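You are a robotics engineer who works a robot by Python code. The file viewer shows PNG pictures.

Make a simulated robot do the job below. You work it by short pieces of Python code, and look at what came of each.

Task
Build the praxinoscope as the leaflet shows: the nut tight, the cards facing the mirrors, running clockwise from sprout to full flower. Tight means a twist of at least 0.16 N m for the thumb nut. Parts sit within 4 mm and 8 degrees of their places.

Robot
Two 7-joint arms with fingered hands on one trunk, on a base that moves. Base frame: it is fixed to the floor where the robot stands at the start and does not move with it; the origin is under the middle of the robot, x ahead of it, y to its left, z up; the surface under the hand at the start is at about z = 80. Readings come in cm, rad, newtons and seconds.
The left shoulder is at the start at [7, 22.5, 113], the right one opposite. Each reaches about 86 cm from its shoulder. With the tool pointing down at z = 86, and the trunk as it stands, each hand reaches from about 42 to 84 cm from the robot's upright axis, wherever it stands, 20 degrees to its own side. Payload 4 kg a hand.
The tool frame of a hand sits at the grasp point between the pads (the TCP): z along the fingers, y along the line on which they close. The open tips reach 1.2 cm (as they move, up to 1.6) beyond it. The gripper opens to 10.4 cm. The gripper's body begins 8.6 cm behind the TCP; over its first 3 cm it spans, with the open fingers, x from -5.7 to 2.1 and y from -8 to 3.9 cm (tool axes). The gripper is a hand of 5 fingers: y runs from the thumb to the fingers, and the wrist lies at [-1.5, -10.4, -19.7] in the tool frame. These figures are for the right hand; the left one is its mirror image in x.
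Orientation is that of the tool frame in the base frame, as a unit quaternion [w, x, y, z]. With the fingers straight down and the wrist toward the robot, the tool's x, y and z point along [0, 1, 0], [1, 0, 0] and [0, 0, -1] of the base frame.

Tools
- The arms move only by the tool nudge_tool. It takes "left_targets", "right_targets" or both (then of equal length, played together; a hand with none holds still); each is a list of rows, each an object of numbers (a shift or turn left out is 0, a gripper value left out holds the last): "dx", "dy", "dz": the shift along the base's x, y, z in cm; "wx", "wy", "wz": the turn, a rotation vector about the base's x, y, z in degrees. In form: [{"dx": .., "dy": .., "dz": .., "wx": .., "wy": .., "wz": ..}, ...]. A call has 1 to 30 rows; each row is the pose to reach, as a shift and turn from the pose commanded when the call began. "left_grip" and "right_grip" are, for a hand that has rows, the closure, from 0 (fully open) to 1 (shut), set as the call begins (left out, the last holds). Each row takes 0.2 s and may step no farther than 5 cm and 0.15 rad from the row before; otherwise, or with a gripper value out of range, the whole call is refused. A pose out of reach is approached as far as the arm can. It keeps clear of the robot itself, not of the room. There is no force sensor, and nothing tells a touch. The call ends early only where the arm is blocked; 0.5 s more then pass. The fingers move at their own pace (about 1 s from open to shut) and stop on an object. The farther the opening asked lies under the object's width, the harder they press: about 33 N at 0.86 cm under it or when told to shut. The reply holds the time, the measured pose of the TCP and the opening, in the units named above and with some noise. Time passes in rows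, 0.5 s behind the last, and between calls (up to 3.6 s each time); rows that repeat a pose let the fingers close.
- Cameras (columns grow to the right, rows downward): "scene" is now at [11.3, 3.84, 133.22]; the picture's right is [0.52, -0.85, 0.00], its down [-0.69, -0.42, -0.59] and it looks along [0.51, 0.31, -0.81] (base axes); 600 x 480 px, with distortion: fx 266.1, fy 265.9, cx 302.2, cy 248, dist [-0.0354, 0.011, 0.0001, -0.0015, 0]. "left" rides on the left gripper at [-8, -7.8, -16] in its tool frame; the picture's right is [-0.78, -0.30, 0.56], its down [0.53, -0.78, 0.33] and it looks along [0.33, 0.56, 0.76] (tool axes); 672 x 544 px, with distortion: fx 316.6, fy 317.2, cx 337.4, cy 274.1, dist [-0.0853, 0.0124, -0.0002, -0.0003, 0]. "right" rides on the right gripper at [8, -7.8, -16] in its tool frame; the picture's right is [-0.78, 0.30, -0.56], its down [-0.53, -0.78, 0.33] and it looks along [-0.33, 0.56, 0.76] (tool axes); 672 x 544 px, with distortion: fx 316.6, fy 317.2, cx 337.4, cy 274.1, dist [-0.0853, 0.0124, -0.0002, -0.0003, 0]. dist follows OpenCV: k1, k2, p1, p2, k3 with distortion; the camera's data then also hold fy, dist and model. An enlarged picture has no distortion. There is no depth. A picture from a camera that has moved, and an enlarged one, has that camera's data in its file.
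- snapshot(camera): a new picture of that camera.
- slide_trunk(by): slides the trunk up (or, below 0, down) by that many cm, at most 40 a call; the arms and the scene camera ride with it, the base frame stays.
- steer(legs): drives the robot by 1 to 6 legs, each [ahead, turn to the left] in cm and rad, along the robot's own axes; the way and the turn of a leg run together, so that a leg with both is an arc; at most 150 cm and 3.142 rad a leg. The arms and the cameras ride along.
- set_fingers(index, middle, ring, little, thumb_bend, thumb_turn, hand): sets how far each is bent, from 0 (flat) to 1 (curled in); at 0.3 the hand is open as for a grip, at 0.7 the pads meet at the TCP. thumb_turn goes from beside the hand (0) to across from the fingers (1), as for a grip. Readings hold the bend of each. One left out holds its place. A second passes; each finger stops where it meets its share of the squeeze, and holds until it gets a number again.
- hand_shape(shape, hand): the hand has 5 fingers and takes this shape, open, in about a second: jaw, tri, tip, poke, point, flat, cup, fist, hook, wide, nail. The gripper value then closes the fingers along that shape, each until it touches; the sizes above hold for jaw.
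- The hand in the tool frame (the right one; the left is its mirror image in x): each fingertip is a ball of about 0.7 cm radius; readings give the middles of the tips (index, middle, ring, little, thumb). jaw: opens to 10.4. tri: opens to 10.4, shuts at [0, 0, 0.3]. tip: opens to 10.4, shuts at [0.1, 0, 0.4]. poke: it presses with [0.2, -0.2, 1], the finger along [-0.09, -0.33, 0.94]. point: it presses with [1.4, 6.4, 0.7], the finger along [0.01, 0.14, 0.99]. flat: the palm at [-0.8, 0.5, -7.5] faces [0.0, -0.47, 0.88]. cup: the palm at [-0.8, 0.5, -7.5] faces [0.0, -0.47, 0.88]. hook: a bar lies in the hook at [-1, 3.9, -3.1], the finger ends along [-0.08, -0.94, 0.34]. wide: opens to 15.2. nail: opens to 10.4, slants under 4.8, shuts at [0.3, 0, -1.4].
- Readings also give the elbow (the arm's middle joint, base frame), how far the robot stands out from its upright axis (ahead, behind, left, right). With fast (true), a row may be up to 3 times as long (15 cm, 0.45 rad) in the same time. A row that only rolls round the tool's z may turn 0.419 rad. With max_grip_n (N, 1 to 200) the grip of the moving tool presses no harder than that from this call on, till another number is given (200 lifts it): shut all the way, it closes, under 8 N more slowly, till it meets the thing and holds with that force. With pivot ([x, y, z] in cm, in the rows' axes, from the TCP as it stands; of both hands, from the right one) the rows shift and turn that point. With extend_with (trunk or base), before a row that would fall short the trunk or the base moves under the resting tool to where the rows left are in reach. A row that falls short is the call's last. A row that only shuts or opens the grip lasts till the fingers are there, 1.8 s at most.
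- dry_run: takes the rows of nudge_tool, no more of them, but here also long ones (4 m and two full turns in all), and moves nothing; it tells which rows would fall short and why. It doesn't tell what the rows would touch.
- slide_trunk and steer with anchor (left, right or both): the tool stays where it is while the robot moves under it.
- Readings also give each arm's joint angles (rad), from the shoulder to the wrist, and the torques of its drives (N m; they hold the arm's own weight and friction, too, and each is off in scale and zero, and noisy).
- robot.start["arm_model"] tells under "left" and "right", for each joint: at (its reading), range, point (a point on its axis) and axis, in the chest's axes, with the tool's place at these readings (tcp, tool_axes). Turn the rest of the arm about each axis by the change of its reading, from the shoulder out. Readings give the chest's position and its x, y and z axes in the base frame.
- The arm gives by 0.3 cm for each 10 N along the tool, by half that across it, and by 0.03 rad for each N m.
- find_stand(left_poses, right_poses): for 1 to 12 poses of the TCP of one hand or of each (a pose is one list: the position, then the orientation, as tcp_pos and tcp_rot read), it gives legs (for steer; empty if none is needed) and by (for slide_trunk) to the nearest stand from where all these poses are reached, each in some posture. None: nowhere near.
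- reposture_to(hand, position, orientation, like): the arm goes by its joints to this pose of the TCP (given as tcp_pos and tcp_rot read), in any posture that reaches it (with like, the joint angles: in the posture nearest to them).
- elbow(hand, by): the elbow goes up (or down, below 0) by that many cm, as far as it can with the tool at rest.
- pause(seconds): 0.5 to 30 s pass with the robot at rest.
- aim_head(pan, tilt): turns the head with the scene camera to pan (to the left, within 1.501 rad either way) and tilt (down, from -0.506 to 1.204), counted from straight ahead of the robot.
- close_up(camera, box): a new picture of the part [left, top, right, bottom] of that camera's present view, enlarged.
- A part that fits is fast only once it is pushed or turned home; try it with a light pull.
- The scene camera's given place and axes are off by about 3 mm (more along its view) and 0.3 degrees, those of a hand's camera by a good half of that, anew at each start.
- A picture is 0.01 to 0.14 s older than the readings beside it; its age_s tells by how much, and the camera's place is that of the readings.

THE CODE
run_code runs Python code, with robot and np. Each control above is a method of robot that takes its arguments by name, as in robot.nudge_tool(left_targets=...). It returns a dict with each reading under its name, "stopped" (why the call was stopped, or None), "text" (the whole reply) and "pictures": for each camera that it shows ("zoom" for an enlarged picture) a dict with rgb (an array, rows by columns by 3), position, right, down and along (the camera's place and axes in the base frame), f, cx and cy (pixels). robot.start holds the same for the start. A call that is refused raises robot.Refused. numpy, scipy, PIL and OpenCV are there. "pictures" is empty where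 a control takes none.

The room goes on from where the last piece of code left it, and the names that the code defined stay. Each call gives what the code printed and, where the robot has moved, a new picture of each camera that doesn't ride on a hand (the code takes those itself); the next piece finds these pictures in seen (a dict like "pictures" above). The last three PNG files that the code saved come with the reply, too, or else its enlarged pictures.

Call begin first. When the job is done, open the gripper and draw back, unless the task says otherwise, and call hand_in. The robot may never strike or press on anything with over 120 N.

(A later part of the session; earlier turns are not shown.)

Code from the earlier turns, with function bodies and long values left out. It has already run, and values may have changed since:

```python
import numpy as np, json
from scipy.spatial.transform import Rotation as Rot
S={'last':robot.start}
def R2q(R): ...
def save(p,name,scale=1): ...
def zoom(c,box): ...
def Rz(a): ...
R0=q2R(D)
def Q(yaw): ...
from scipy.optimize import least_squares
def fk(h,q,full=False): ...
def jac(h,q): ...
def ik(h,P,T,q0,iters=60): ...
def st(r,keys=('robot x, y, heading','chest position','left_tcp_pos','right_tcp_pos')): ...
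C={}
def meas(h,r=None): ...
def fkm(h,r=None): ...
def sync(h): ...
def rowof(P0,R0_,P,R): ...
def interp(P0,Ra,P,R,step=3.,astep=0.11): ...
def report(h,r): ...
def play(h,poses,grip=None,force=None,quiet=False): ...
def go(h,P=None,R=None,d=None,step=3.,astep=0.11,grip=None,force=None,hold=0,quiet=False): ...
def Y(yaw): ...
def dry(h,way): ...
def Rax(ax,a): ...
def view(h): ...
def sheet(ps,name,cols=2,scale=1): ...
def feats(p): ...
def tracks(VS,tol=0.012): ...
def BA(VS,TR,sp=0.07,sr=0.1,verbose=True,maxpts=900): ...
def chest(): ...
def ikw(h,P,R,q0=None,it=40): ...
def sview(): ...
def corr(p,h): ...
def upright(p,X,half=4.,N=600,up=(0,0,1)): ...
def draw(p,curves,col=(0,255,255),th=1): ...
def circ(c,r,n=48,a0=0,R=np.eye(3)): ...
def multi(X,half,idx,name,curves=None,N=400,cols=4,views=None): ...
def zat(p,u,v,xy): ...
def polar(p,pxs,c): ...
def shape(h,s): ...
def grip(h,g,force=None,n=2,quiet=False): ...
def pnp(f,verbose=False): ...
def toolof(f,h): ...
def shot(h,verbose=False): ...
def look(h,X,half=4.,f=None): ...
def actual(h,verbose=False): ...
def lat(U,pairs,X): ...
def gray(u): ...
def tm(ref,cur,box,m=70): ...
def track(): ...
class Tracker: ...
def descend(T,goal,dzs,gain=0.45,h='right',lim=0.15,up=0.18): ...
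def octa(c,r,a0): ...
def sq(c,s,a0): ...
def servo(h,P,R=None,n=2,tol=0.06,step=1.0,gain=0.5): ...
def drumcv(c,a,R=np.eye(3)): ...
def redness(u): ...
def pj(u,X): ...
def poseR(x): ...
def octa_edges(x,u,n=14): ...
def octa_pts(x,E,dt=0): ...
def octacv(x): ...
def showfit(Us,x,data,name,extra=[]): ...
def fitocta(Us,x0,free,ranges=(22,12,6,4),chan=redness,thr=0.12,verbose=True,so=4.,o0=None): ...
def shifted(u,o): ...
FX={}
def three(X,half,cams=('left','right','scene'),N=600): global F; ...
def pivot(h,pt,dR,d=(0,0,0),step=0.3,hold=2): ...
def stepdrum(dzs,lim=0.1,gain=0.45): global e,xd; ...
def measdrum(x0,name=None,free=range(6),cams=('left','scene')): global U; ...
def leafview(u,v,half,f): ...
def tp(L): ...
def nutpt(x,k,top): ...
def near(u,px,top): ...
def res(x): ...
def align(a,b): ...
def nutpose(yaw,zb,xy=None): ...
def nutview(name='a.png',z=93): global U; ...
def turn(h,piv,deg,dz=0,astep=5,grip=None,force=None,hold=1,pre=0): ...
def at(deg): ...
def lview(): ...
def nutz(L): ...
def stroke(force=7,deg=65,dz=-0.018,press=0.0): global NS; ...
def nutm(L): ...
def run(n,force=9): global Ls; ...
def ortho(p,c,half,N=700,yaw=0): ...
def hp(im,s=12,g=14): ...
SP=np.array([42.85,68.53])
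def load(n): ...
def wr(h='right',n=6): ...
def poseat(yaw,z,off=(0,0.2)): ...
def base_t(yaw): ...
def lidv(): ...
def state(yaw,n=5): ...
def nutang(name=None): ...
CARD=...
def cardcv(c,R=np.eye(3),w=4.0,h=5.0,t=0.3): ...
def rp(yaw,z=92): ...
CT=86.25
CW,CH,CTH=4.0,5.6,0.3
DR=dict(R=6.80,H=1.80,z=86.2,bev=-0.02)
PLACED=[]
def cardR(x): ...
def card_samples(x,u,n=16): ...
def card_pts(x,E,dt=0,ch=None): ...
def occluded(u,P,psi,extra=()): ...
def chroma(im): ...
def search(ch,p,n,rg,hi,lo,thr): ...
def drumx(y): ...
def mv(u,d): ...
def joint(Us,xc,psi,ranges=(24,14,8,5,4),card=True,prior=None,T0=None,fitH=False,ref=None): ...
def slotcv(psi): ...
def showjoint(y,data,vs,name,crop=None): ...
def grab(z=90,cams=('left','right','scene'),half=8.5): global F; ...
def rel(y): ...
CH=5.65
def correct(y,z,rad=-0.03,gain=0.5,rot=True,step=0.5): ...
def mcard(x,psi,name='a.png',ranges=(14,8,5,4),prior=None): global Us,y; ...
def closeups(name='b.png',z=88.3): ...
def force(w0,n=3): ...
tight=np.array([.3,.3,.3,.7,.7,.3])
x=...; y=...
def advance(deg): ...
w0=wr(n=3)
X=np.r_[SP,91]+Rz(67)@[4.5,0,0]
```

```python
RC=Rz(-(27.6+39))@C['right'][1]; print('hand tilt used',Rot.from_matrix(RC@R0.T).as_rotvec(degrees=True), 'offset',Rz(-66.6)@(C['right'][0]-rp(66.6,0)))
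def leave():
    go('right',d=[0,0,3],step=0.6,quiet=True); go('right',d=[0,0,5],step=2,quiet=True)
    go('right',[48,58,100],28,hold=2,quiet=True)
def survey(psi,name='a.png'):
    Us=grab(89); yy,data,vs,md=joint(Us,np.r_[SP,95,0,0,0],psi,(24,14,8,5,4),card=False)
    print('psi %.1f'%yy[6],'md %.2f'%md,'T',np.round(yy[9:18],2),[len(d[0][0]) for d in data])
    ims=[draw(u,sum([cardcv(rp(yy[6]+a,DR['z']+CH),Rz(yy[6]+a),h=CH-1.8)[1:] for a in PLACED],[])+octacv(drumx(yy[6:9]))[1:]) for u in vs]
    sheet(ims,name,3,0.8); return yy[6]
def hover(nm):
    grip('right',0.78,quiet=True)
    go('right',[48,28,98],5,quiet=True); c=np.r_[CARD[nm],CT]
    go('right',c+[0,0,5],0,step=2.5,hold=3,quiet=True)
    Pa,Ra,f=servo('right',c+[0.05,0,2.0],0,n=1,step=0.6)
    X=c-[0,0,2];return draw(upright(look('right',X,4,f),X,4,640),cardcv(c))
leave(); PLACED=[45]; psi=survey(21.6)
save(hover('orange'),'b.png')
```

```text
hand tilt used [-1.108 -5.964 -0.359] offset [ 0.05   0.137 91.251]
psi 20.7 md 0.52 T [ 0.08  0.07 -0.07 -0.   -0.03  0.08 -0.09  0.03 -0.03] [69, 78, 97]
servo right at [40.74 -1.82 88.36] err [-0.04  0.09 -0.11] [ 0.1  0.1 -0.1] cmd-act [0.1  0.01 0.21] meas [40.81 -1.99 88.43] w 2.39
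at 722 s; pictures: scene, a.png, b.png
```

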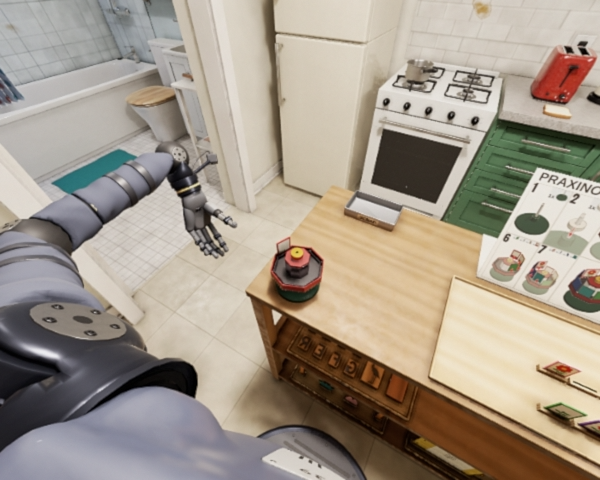

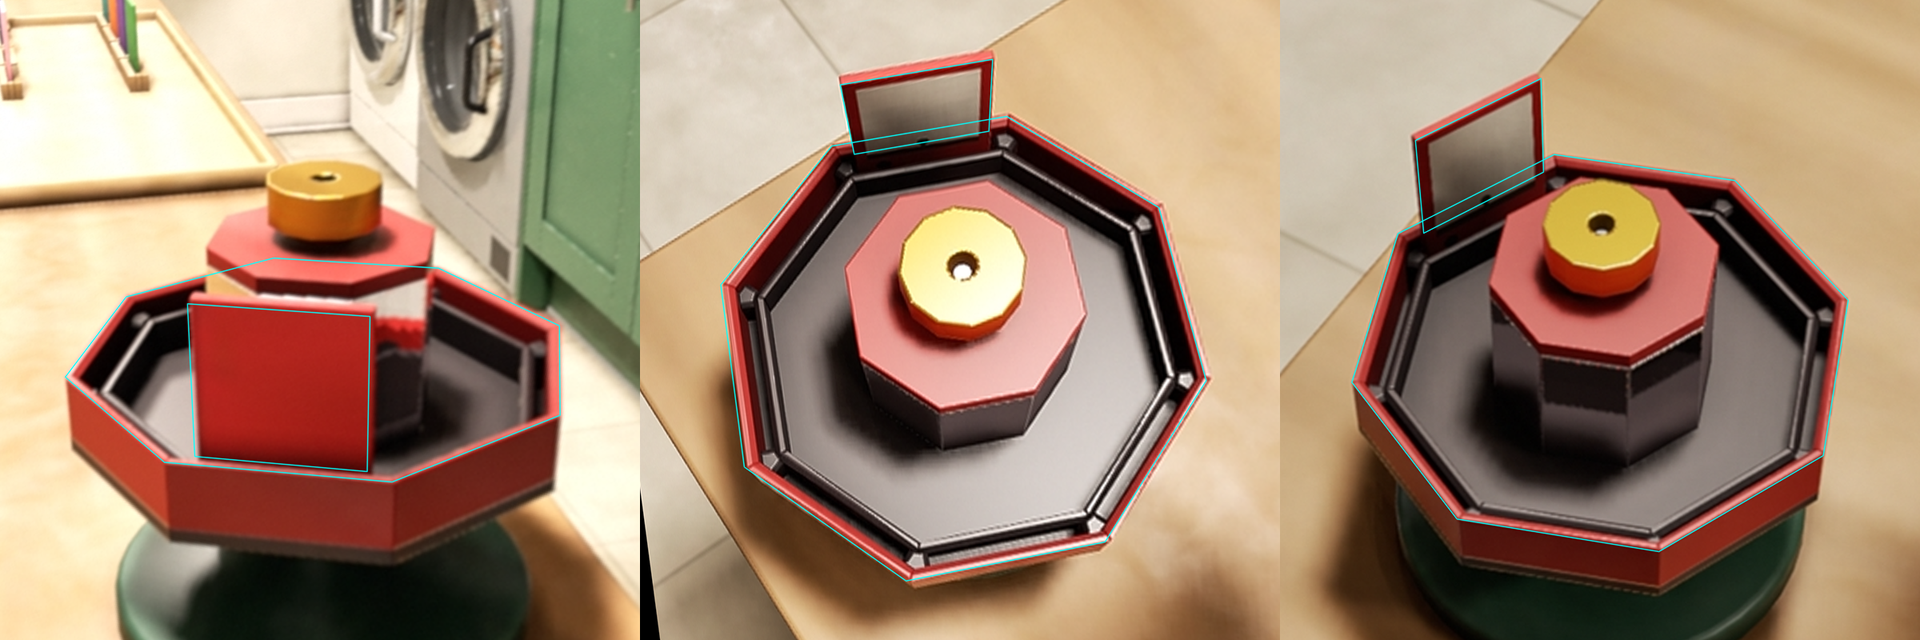

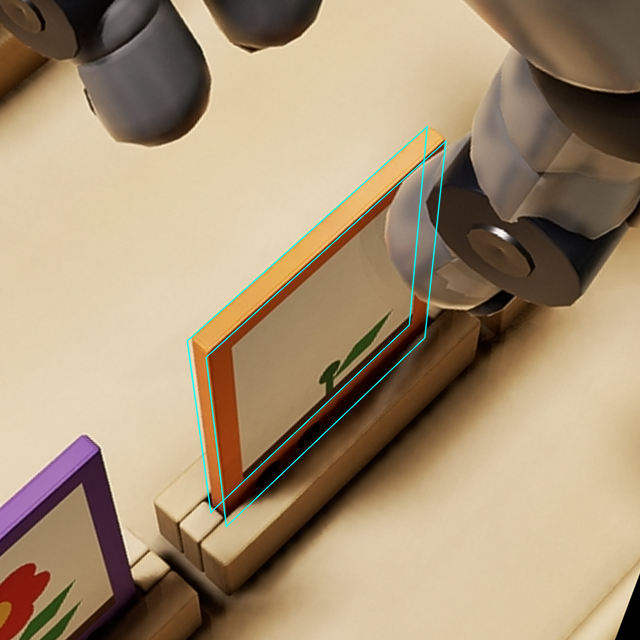

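```python
import inspect
def joint(Us,xc,psi,ranges=(24,14,8,5,4),card=True,prior=None):
    nv=len(Us); y=np.r_[xc,psi,0,0,np.zeros(3*nv),CH]
    reds=[redness(u) for u in Us]; chs=[chroma(u['rgb']) for u in Us]
    def views(y): return [mv(u,y[9+3*i:12+3*i]) for i,u in enumerate(Us)]
    for rg in ranges:
        data=[]; xd_=drumx(y[6:9])
        for i,u in enumerate(views(y)):
            E=octa_edges(xd_,u)
            if u.get('h')=='right': E=E[(E[:,2]>0.1)]
            if card: E=E[(E[:,0]!=0)|(u.get('h')=='left')]
            E=E[~occluded(u,octa_pts(xd_,E),y[6])]
            p=pj(u,octa_pts(xd_,E)); t=pj(u,octa_pts(xd_,E,0.01))-p; t/=np.linalg.norm(t,axis=1)[:,None]
            n=np.c_[-t[:,1],t[:,0]]; n*=np.sign(((p-pj(u,xd_[:3]+[0,0,0.9]))*n).sum(1))[:,None]
            o,ok=search(reds[i],p,n,min(rg,14),0.2,0.25,0.12); dd=(E[ok],(p+o[:,None]*n)[ok],n[ok]); dc=None
            if card:
                E=card_samples(y[:6],u); P=card_pts(y[:6],E)
                lim=(88.25 if u.get('h')=='left' else 87.55)
                E=E[~occluded(u,P,y[6])&(P[:,2]>lim)]
                p=pj(u,card_pts(y[:6],E)); t=pj(u,card_pts(y[:6],E,1))-p; t/=np.linalg.norm(t,axis=1)[:,None]
                n=np.c_[-t[:,1],t[:,0]]; n*=np.sign(((p-pj(u,y[:3]+cardR(y)@[0,0,CH/2]))*n).sum(1))[:,None]
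                sx=np.sign((cardR(y).T@(u['position']-y[:3]))[0])*CTH/2
                if sx>0: G=np.array([[sx,a,b] for a in np.linspace(-1.4,1.4,9) for b in (2.2,2.6,3,3.3)])
                else: G=np.array([[sx,a,b] for a in np.linspace(-1.6,1.6,9) for b in (0.3,0.5,0.7)]+[[sx,a,b] for a in (-1.83,1.83) for b in np.linspace(1.8,4.6,8)])
                Gw=y[:3]+G@cardR(y).T; k=~occluded(u,Gw,y[6])&(Gw[:,2]>lim); Gw=Gw[k] if k.sum()>3 else Gw
                g=np.round(pj(u,Gw)).astype(int).clip(0,chs[i].shape[0]-1); rf=np.median(chs[i][g[:,1],g[:,0]],0)
                d0=np.clip(np.linalg.norm(rf-[0.41,0.345,0.245]),0.09,0.2)
                ch=1-np.clip(np.linalg.norm(chs[i]-rf,axis=2)/d0,0,1)
                o,ok=search(ch,p,n,rg,0.4,0.7,0.22); dc=(E[ok],(p+o[:,None]*n)[ok],n[ok])
            data.append((dd,dc))
        fs=max(0.8,rg/8)
        def parts(y):
            xd_=drumx(y[6:9]); a=[]
            for u,(dd,dc) in zip(views(y),data):
                if len(dd[0]): a.append(((pj(u,octa_pts(xd_,dd[0]))-dd[1])*dd[2]).sum(1))
                if dc is not None and len(dc[0]): a.append(((pj(u,card_pts(y[:6],dc[0]))-dc[1])*dc[2]).sum(1))
            return np.concatenate(a)
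        for it in range(4):
            w=1/np.sqrt(1+(parts(y)/fs/(3 if it==0 else 1))**2)
            def res(y):
                pr=[y[7:9]/0.15,y[9:-1]/0.04,[(y[-1]-CH)/0.001],(y[:6]-xc)/(np.array([.5,.5,.5,4,4,3]) if prior is None else prior)]
                return np.concatenate([parts(y)*w/1.5]+pr)
            y=least_squares(res,y,max_nfev=6).x
    return y,data,views(y),np.median(np.abs(parts(y)))
def pick(nm):
    c=np.r_[CARD[nm],CT]
    Pa,Ra,f=servo('right',c+[0.05,0,-0.55],0,n=3,step=0.5)
    X=c-[0,0,2];u1=draw(upright(look('right',X,4,f),X,4,500),cardcv(c))
    grip('right',1.0,force=10,n=6)
    go('right',d=[0,0,2.5],step=0.35,hold=1,quiet=True)
    go('right',d=[0,0,6],step=1.5,hold=1,quiet=True)
    Pa,Ra,f=actual('right'); X=Pa-[0,0,2]; u3=upright(look('right',X,4,f),X,4,500)
    sheet([u1,u3],'c.png',2)
RC=Rax([0,1,0],-5.5)@R0
def carry(psi):
    global y
    go('right',[49,30,101],8,quiet=True)
    go('right',[49,60,101],Rz(psi)@RC,quiet=True)
    P=rp(psi,94.6)+Rz(psi)@[0.05,0.05,0]
    go('right',P+[0,0,4.5],Rz(psi)@RC,step=2,quiet=True)
    go('right',P,Rz(psi)@RC,step=1.2,hold=4,quiet=True)
    x=np.r_[rp(psi,89.5),0,0,psi]
    y=mcard(x,psi,ranges=(24,18,14,10,8,5,4),prior=np.array([.4,.4,.4,3,3,2]))
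pick('orange'); carry(psi)
```

```text
servo right at [40.66 -1.74 85.7 ] err [0.04 0.01 0.  ] [ 0.1  0.1 -0.1] cmd-act [0.16 0.01 0.19] meas [40.71 -1.73 85.8 ] w 2.39
grip 1.0 w 0.01 bend [0.7, 0.71, 1.0, 1.0, 0.69, 1.0] tips [[0.92, 0.48, 0.35], [-0.86, 0.47, 0.32], [-2.53, -0.75, -6.35], [-3.61, -0.77, -6.82], [-0.01, -0.92, 0.28]]
rel [-0.13  0.03 89.32  0.84  0.89  3.06] psi 20.7 miss [-0.14 -0.01 -0.18] md 0.82 n [(66, 46), (72, 50), (84, 54)] T [ 0.04  0.05 -0.06 -0.02  0.01  0.09 -0.1   0.05  0.  ]
at 740 s; pictures: scene, c.png, a.png
```

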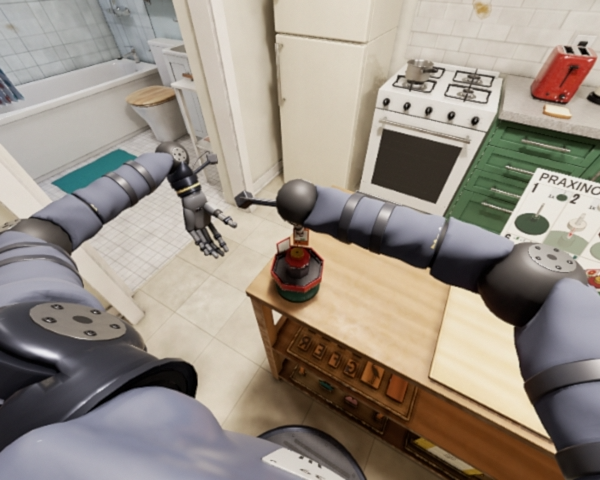

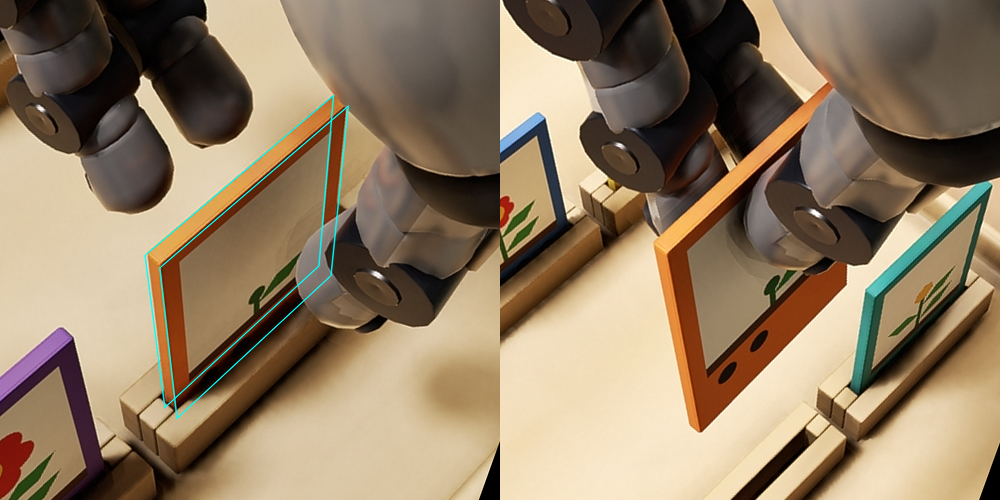

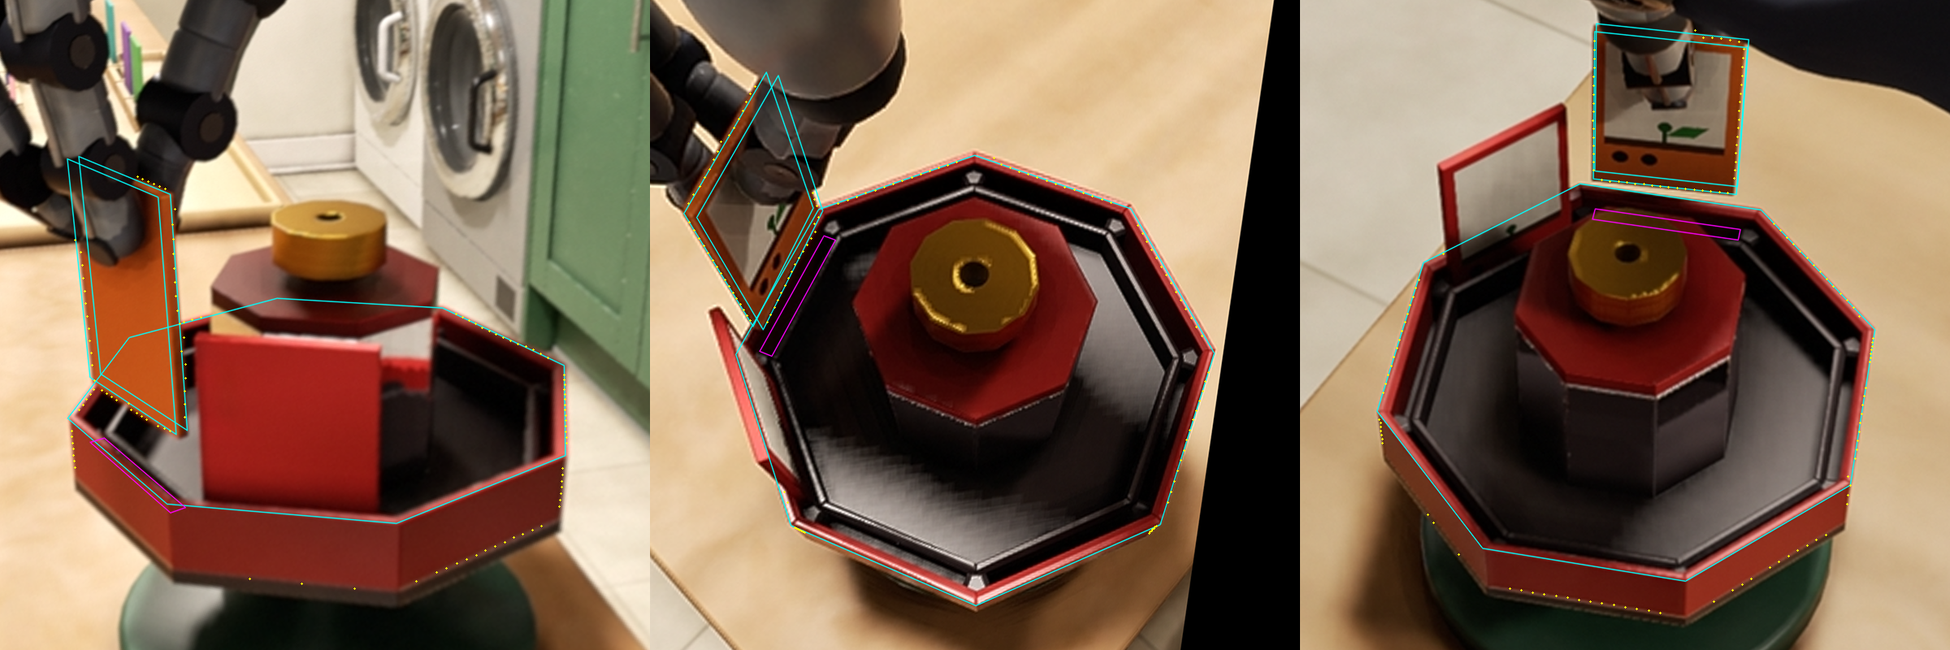

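```python
def settle():
    global y
    x=correct(y,88.7); y=mcard(x,y[6],None)
    for k in range(3):
        r_=rel(y); big=np.linalg.norm(r_[3:])>1.8
        x=correct(y,88.35,rot=big); y=mcard(x,y[6],None,prior=np.array([.3,.3,.3,1.2,1.2,1.2])); r_=rel(y)
        if abs(r_[0]+0.03)<0.11 and abs(r_[1])<0.11 and np.linalg.norm(r_[3:])<2.5: break
    for k in range(3):
        x=correct(y,87.8,rad=0,rot=False,step=0.2); y=mcard(x,y[6],prior=tight,ranges=(10,6,4,4)); r_=rel(y)
        if abs(r_[0])<0.1 and abs(r_[1])<0.1: break
    closeups(z=88.2)
settle()
```

```text
rel [-0.03  0.03 88.66  0.38 -0.15  0.46] psi 20.8 miss [ 0.05  0.03 -0.04] md 0.76 n [(65, 46), (60, 50), (84, 41)] T [ 0.04  0.05 -0.07 -0.03 -0.02  0.03 -0.09  0.04 -0.01]
rel [-0.1   0.07 88.34  0.87 -0.2   0.16] psi 20.8 miss [-0.08  0.03 -0.01] md 0.76 n [(66, 47), (60, 50), (84, 32)] T [ 0.03  0.05 -0.07 -0.02 -0.01  0.03 -0.1   0.04 -0.01]
rel [-0.05  0.05 87.94  0.74 -0.23 -0.18] psi 20.9 miss [-0.01  0.02  0.14] md 0.79 n [(66, 30), (61, 48), (85, 27)] T [ 0.06  0.07 -0.05 -0.03 -0.04  0.04 -0.09  0.04 -0.01]
at 743 s; pictures: scene, a.png, b.png
```

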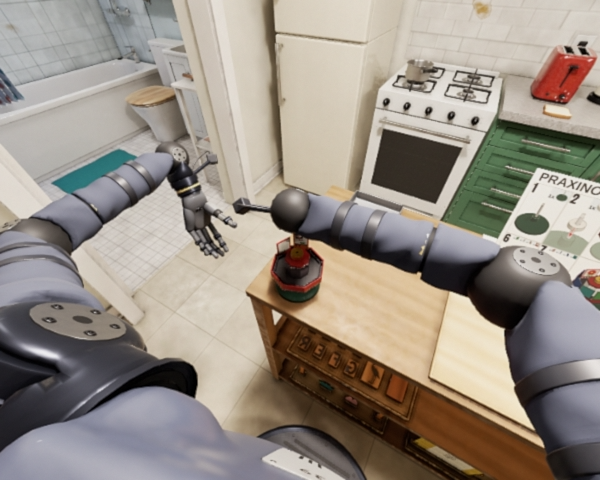

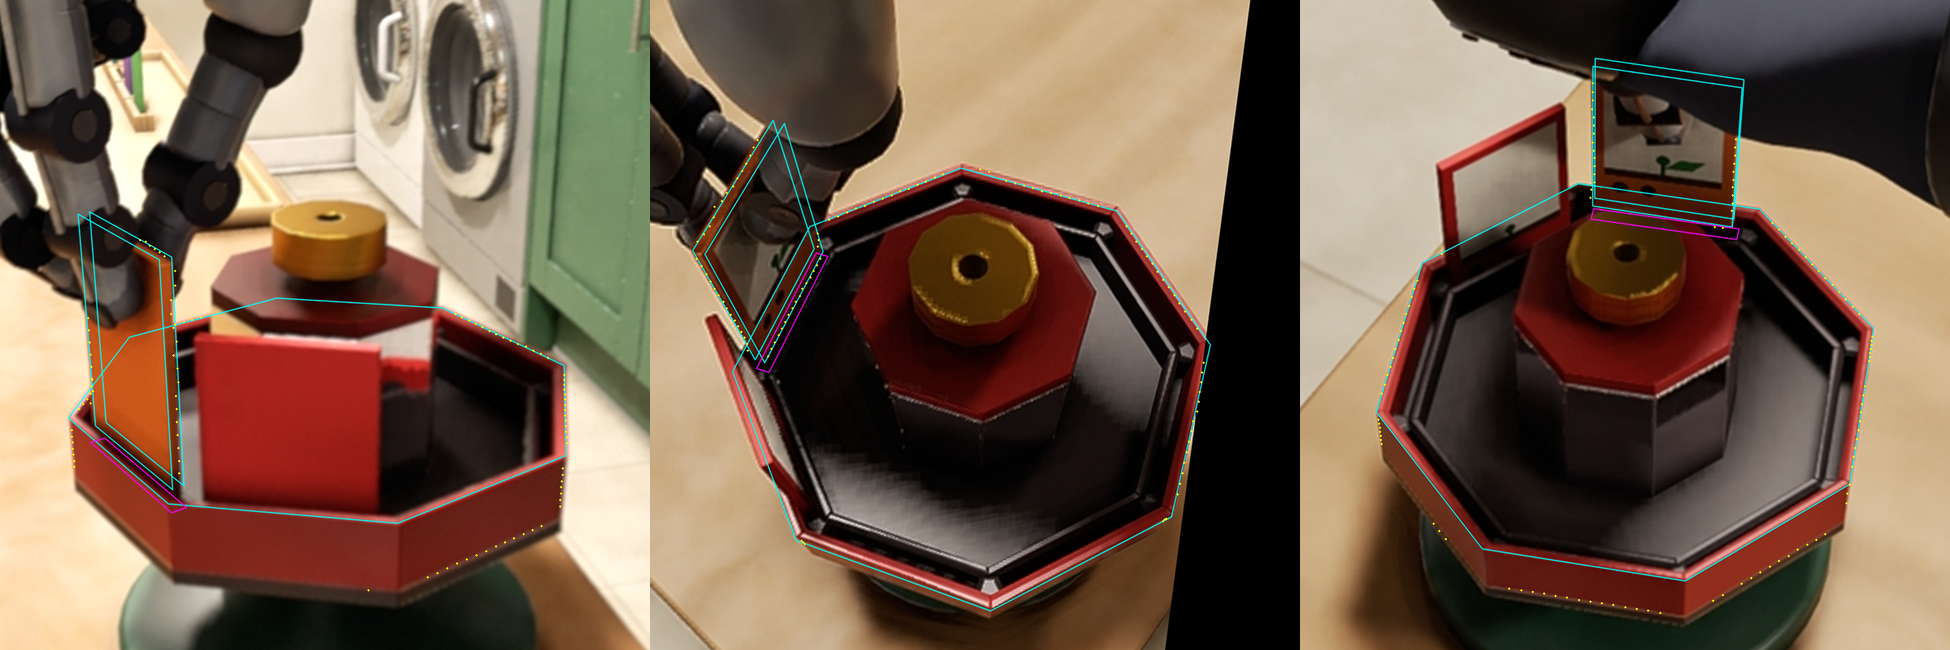

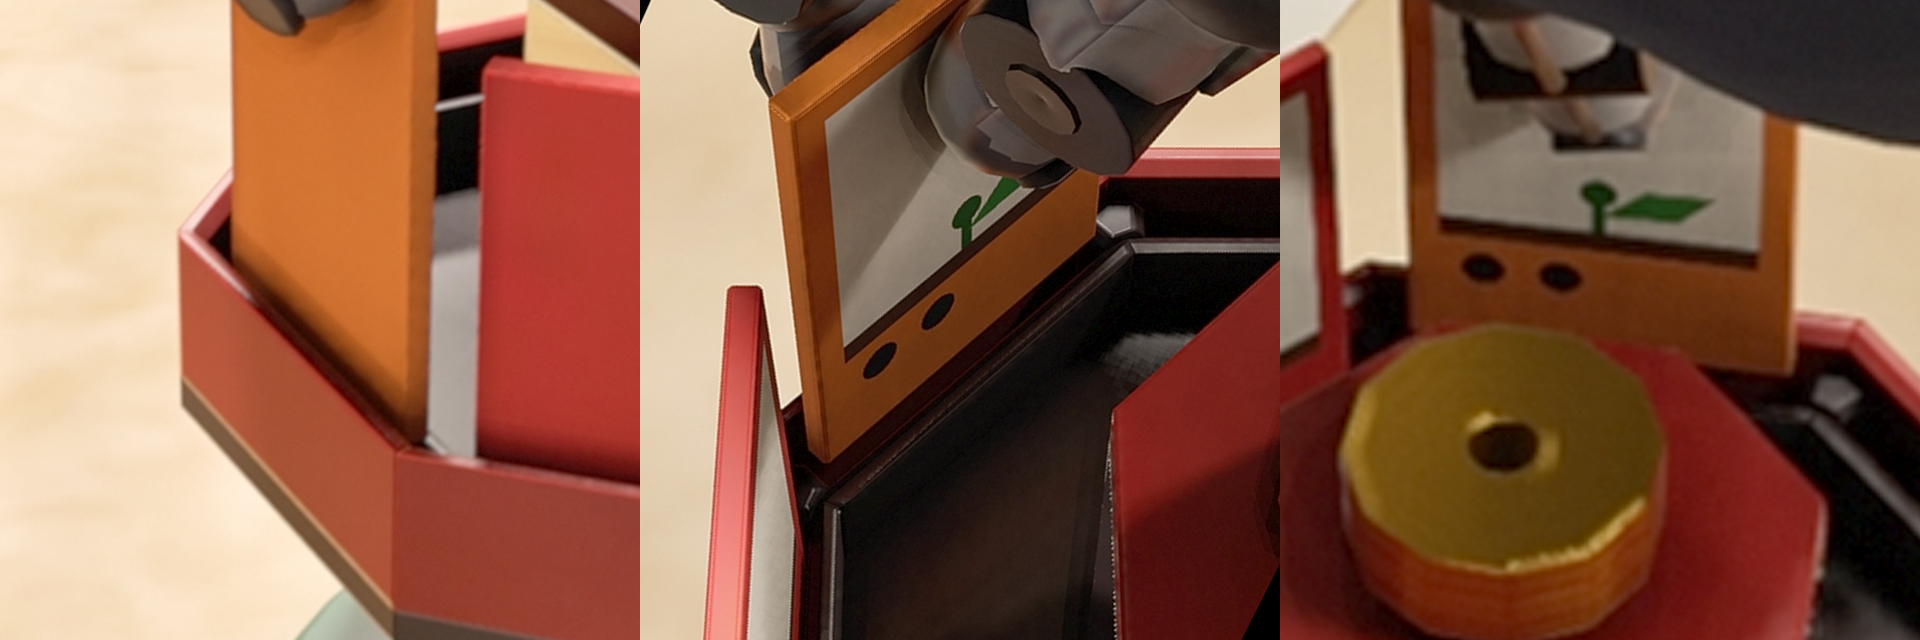

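```python
def home():
    global y
    w0=wr(n=3); z=y[2]; r_=rel(y); first=True
    while z>86.36:
        dz=-min(0.35,z-86.3); d=np.r_[0,0,dz]
        if first: d+=Rz(y[6])@[-0.4*r_[0],-0.4*r_[1],0]; first=False
        go('right',d=d,step=0.12,hold=2,quiet=True); z+=dz; Fz=force(w0); print('z %.2f F'%z,np.round(Fz,1))
        if Fz[2]<-2.6 or np.hypot(*Fz[:2])>3: break
    closeups(z=89)
    return z
def release():
    w0=wr(n=3); go('right',d=[0,0,-0.17],step=0.1,hold=2,quiet=True); print('F',np.round(force(w0),1))
    grip('right',0.87,n=4,quiet=True); leave()
def finish(nxt,work=22):
    global psi,PLACED
    z=home()
    if z>86.6: raise RuntimeError('held up early')
    deg=work+45-y[6]; advance(deg); release()
    PLACED=[a+45 for a in PLACED]+[45]; psi=survey(work-1)
    if nxt: save(hover(nxt),'c.png')
finish('yellow')
```

```text
z 87.59 F [-0.5 -0.2  1.1]
z 87.24 F [-1.6 -0.1  1.2]
z 86.89 F [-1.3 -0.3  1.6]
z 86.54 F [-1.6 -0.   1.2]
z 86.30 F [-1.3  0.1  0.3]
right cmd [45.1  73.95 91.58] meas-cmd [-0.07 -0.01  0.02] rot [-0.4 -0.1 -0.3] w 0.0 q [ 1.39 -0.23 -1.64  1.2  -2.08  0.79 -2.63] 
F [ 0.   0.  -1.5]
psi 20.8 md 0.46 T [ 0.13  0.06 -0.06  0.04  0.    0.05 -0.07  0.01 -0.  ] [60, 64, 81]
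servo right at [49.25 -7.46 88.11] err [-0.02  0.13  0.14] [-0.1 -0.   0.2] cmd-act [0.2  0.1  0.24] meas [49.37 -7.58 88.07] w 2.07
at 782 s; pictures: scene, b.png, a.png, c.png
```

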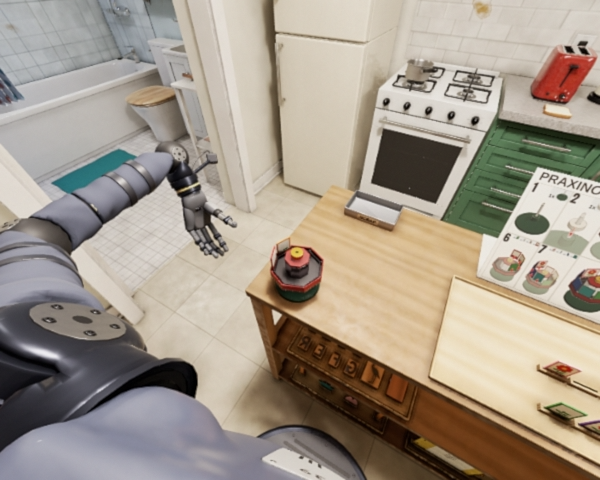

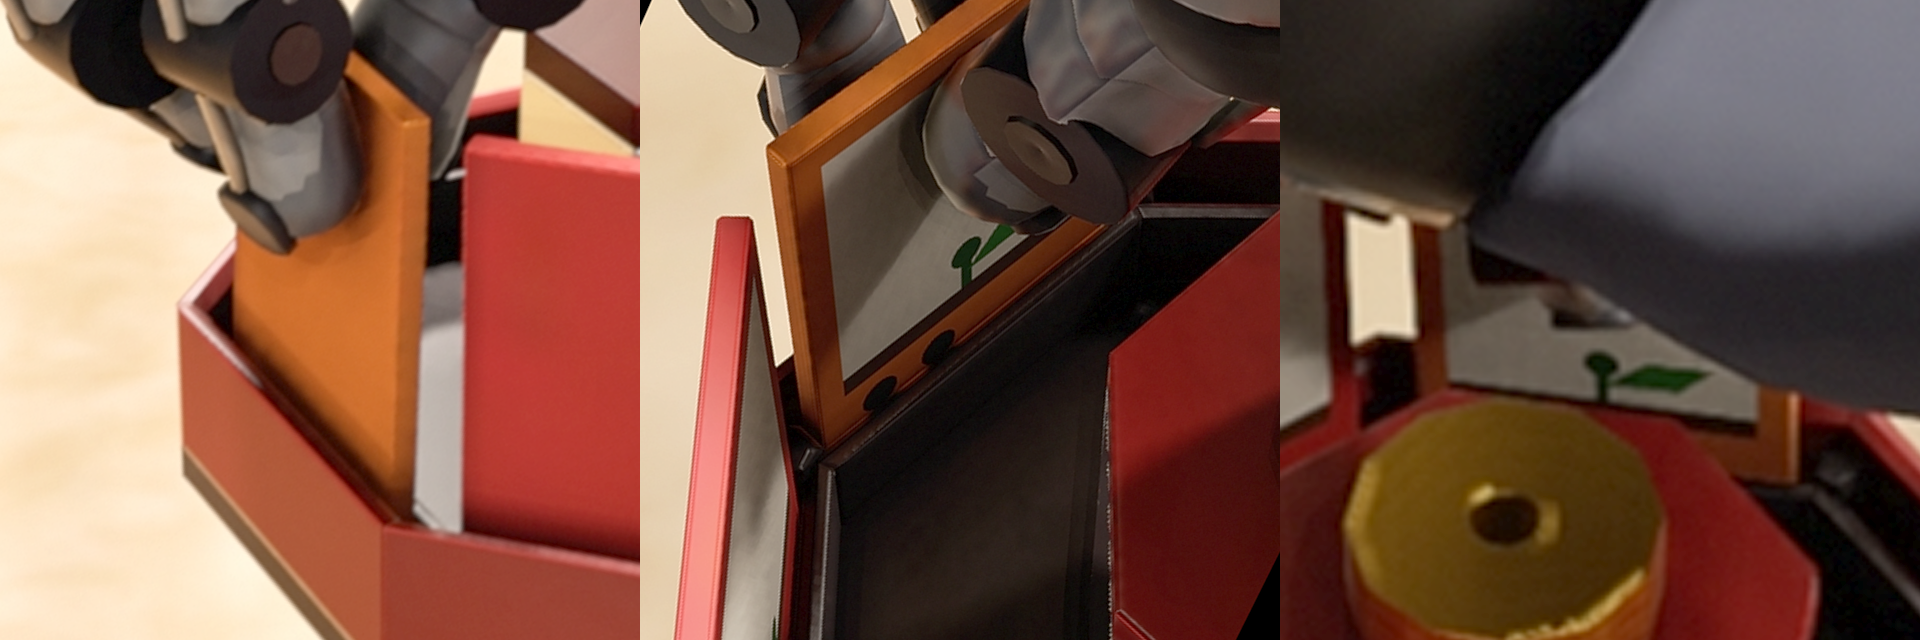

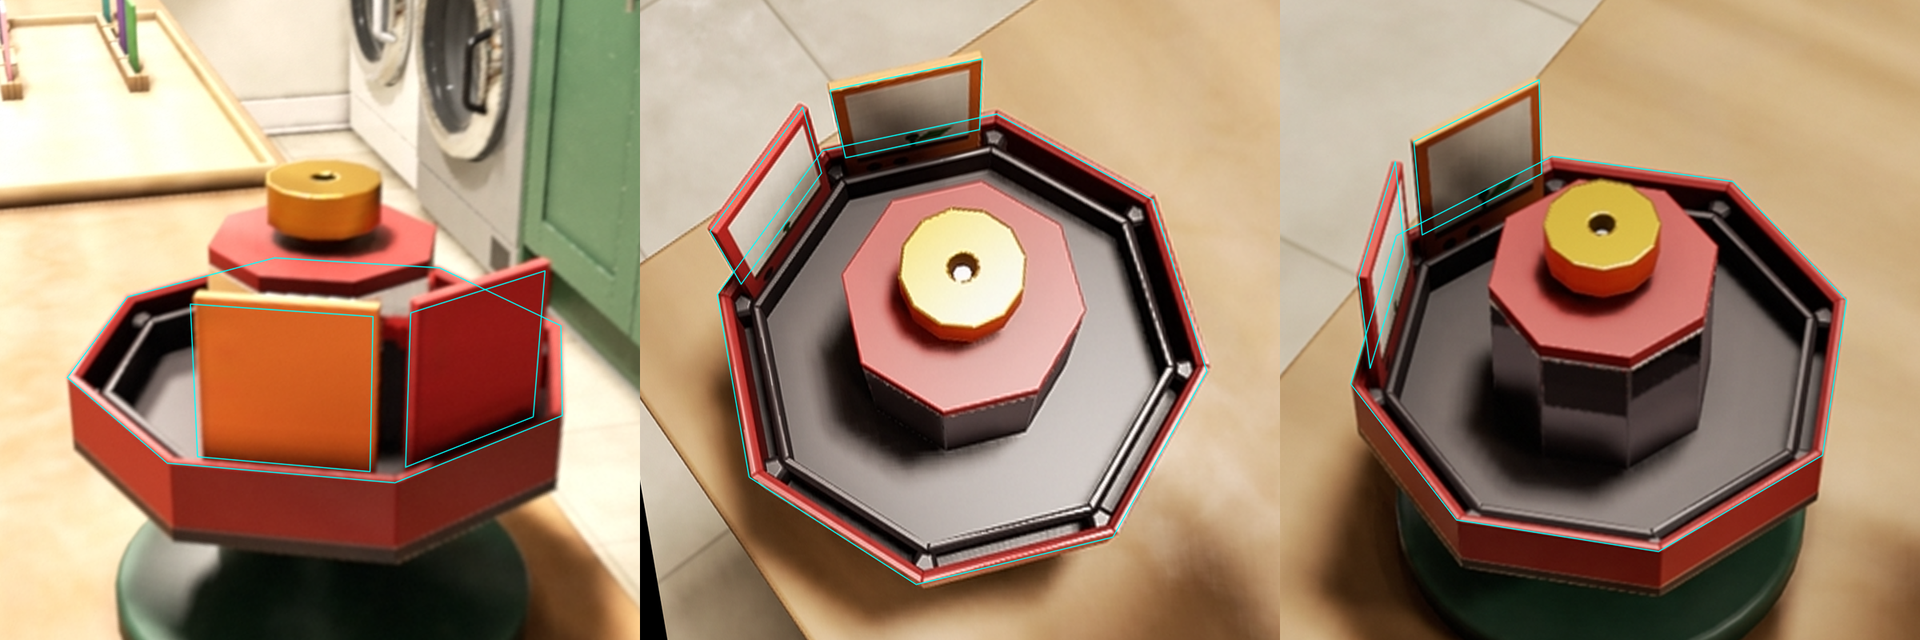

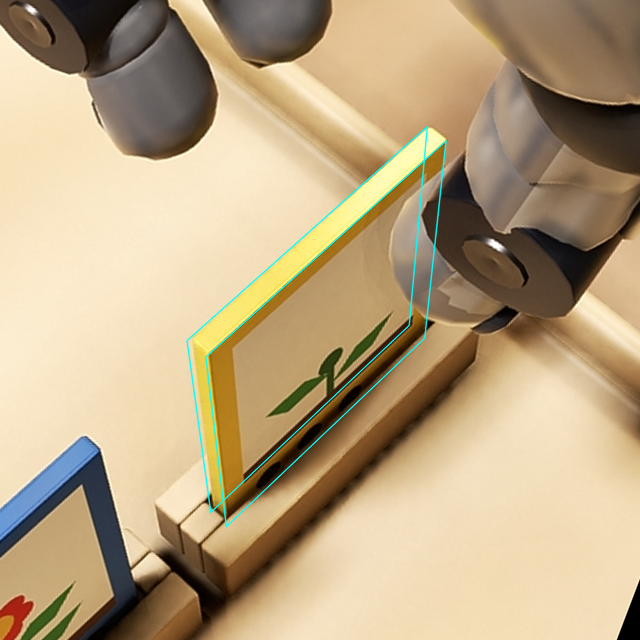

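```python
RC=Rz(-1.5)@Rax([0,1,0],-6)@R0
pick('yellow'); carry(psi)
if np.abs(rel(y)[:2]).max()<0.4 and np.abs(rel(y)[3:]).max()<5: settle()
```

```text
servo right at [49.24 -7.27 85.68] err [-0.01 -0.06  0.02] [-0.1  0.   0.2] cmd-act [0.12 0.   0.27] meas [49.29 -7.2  85.69] w 2.07
grip 1.0 w 0.0 bend [0.7, 0.7, 1.0, 1.0, 0.7, 1.0] tips [[0.92, 0.68, 0.41], [-0.94, 0.72, 0.3], [-2.46, -0.68, -6.52], [-3.59, -0.76, -6.85], [0.03, -0.67, 0.3]]
rel [ 0.25 -0.13 89.39  0.33 -2.83 -2.14] psi 20.8 miss [ 0.28 -0.03 -0.11] md 0.82 n [(48, 40), (65, 46), (71, 46)] T [ 0.14  0.05 -0.05 -0.01 -0.11 -0.01 -0.04 -0.01  0.  ]
rel [ 0.04 -0.01 88.49 -0.13  1.21  0.29] psi 21.0 miss [-0.01  0.04 -0.21] md 0.85 n [(47, 42), (63, 47), (76, 55)] T [ 0.11  0.03 -0.07 -0.03  0.01  0.02 -0.02 -0.03 -0.02]
rel [ 0.02 -0.01 88.38 -0.17  1.21  0.19] psi 21.0 miss [ 0.01 -0.01  0.03] md 0.98 n [(48, 41), (65, 48), (74, 54)] T [ 0.12  0.03 -0.06 -0.01 -0.01  0.03 -0.01 -0.04 -0.02]
rel [-0.01  0.12 88.05  0.21  1.12  0.01] psi 20.9 miss [-0.05  0.1   0.25] md 0.90 n [(46, 31), (63, 36), (72, 41)] T [ 0.11  0.04 -0.05  0.   -0.04  0.03 -0.04  0.01 -0.  ]
rel [ 0.01  0.02 87.79  0.64  1.4   0.03] psi 20.8 miss [ 0.03 -0.03 -0.01] md 0.83 n [(45, 29), (65, 46), (75, 41)] T [ 0.12  0.04 -0.06 -0.01 -0.06  0.04 -0.04  0.01 -0.  ]
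at 804 s; pictures: scene, c.png, a.png, b.png
```

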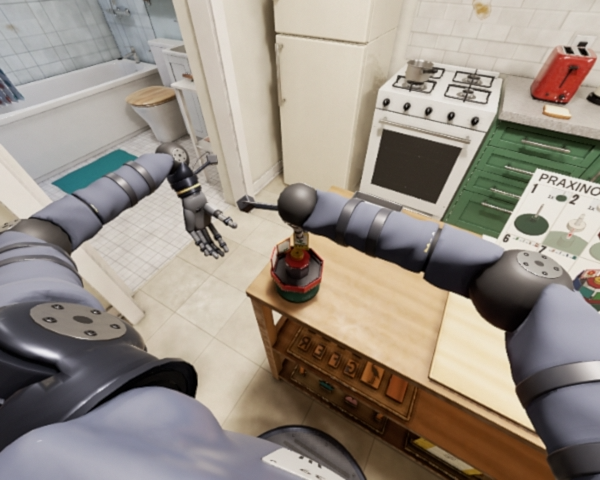

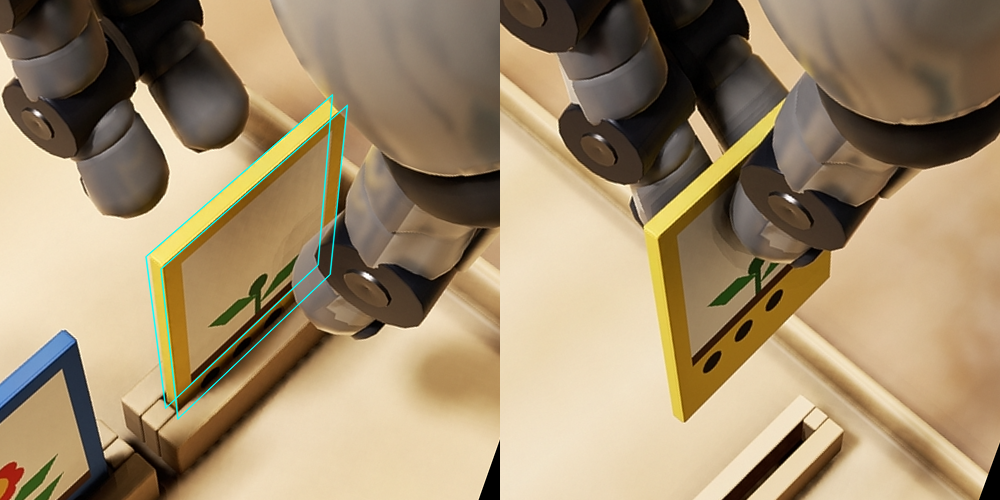

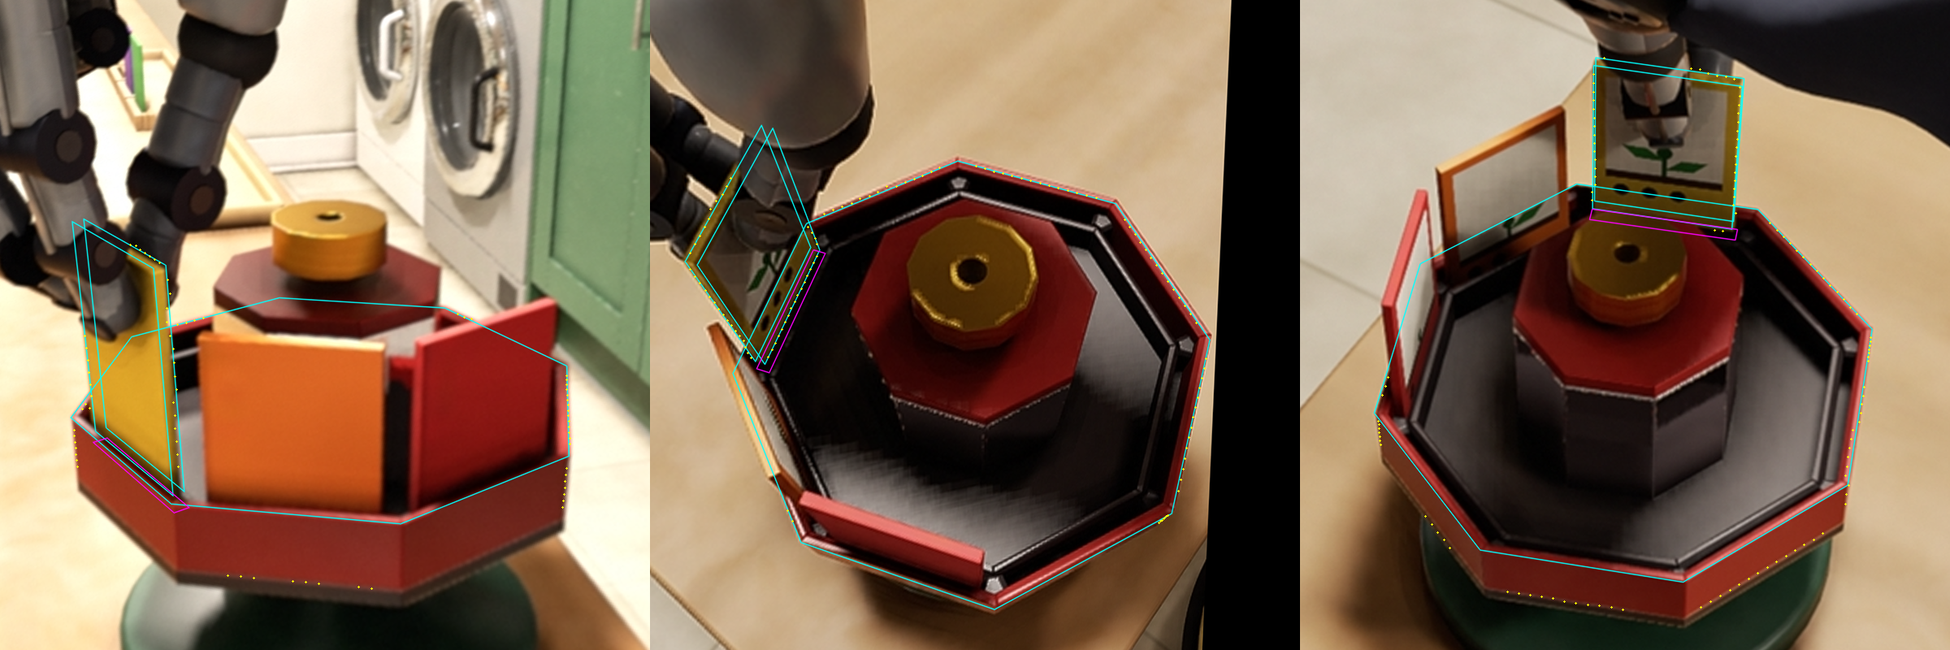

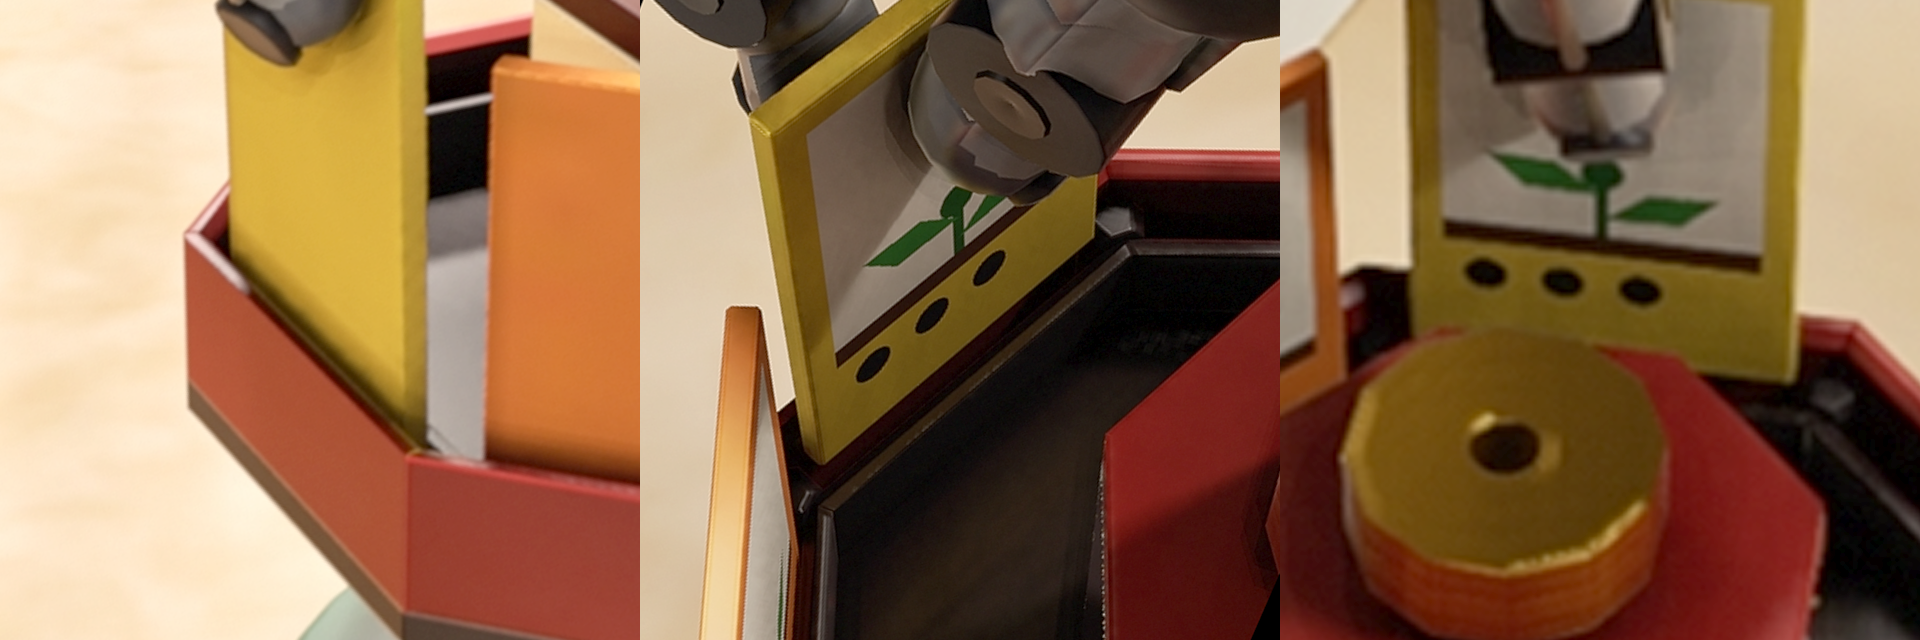

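```python
finish('green')
```

```text
z 87.44 F [ 0.2 -0.  -0.3]
z 87.09 F [-0.3 -0.3  0.7]
z 86.74 F [ 0.1 -0.3  0.2]
z 86.39 F [-0.7 -0.1 -0.1]
z 86.30 F [-0.6 -0.4 -1.4]
right cmd [45.05 73.92 91.52] meas-cmd [-0.07  0.18 -0.18] rot [ 0.  -0.  -0.1] w 0.0 q [ 1.38 -0.26 -1.6   1.12 -1.96  0.83 -2.82] 
F [-0.   0.2 -1.3]
psi 22.1 md 0.98 T [ 0.04  0.09 -0.07 -0.01 -0.07  0.02 -0.09  0.01 -0.05] [66, 58, 87]
servo right at [40.5   9.39 88.15] err [0.2  0.08 0.1 ] [-0.2  0.1  0.1] cmd-act [ 0.19 -0.02  0.03] meas [40.5   9.31 88.28] w 2.4
at 842 s; pictures: scene, b.png, a.png, c.png
```

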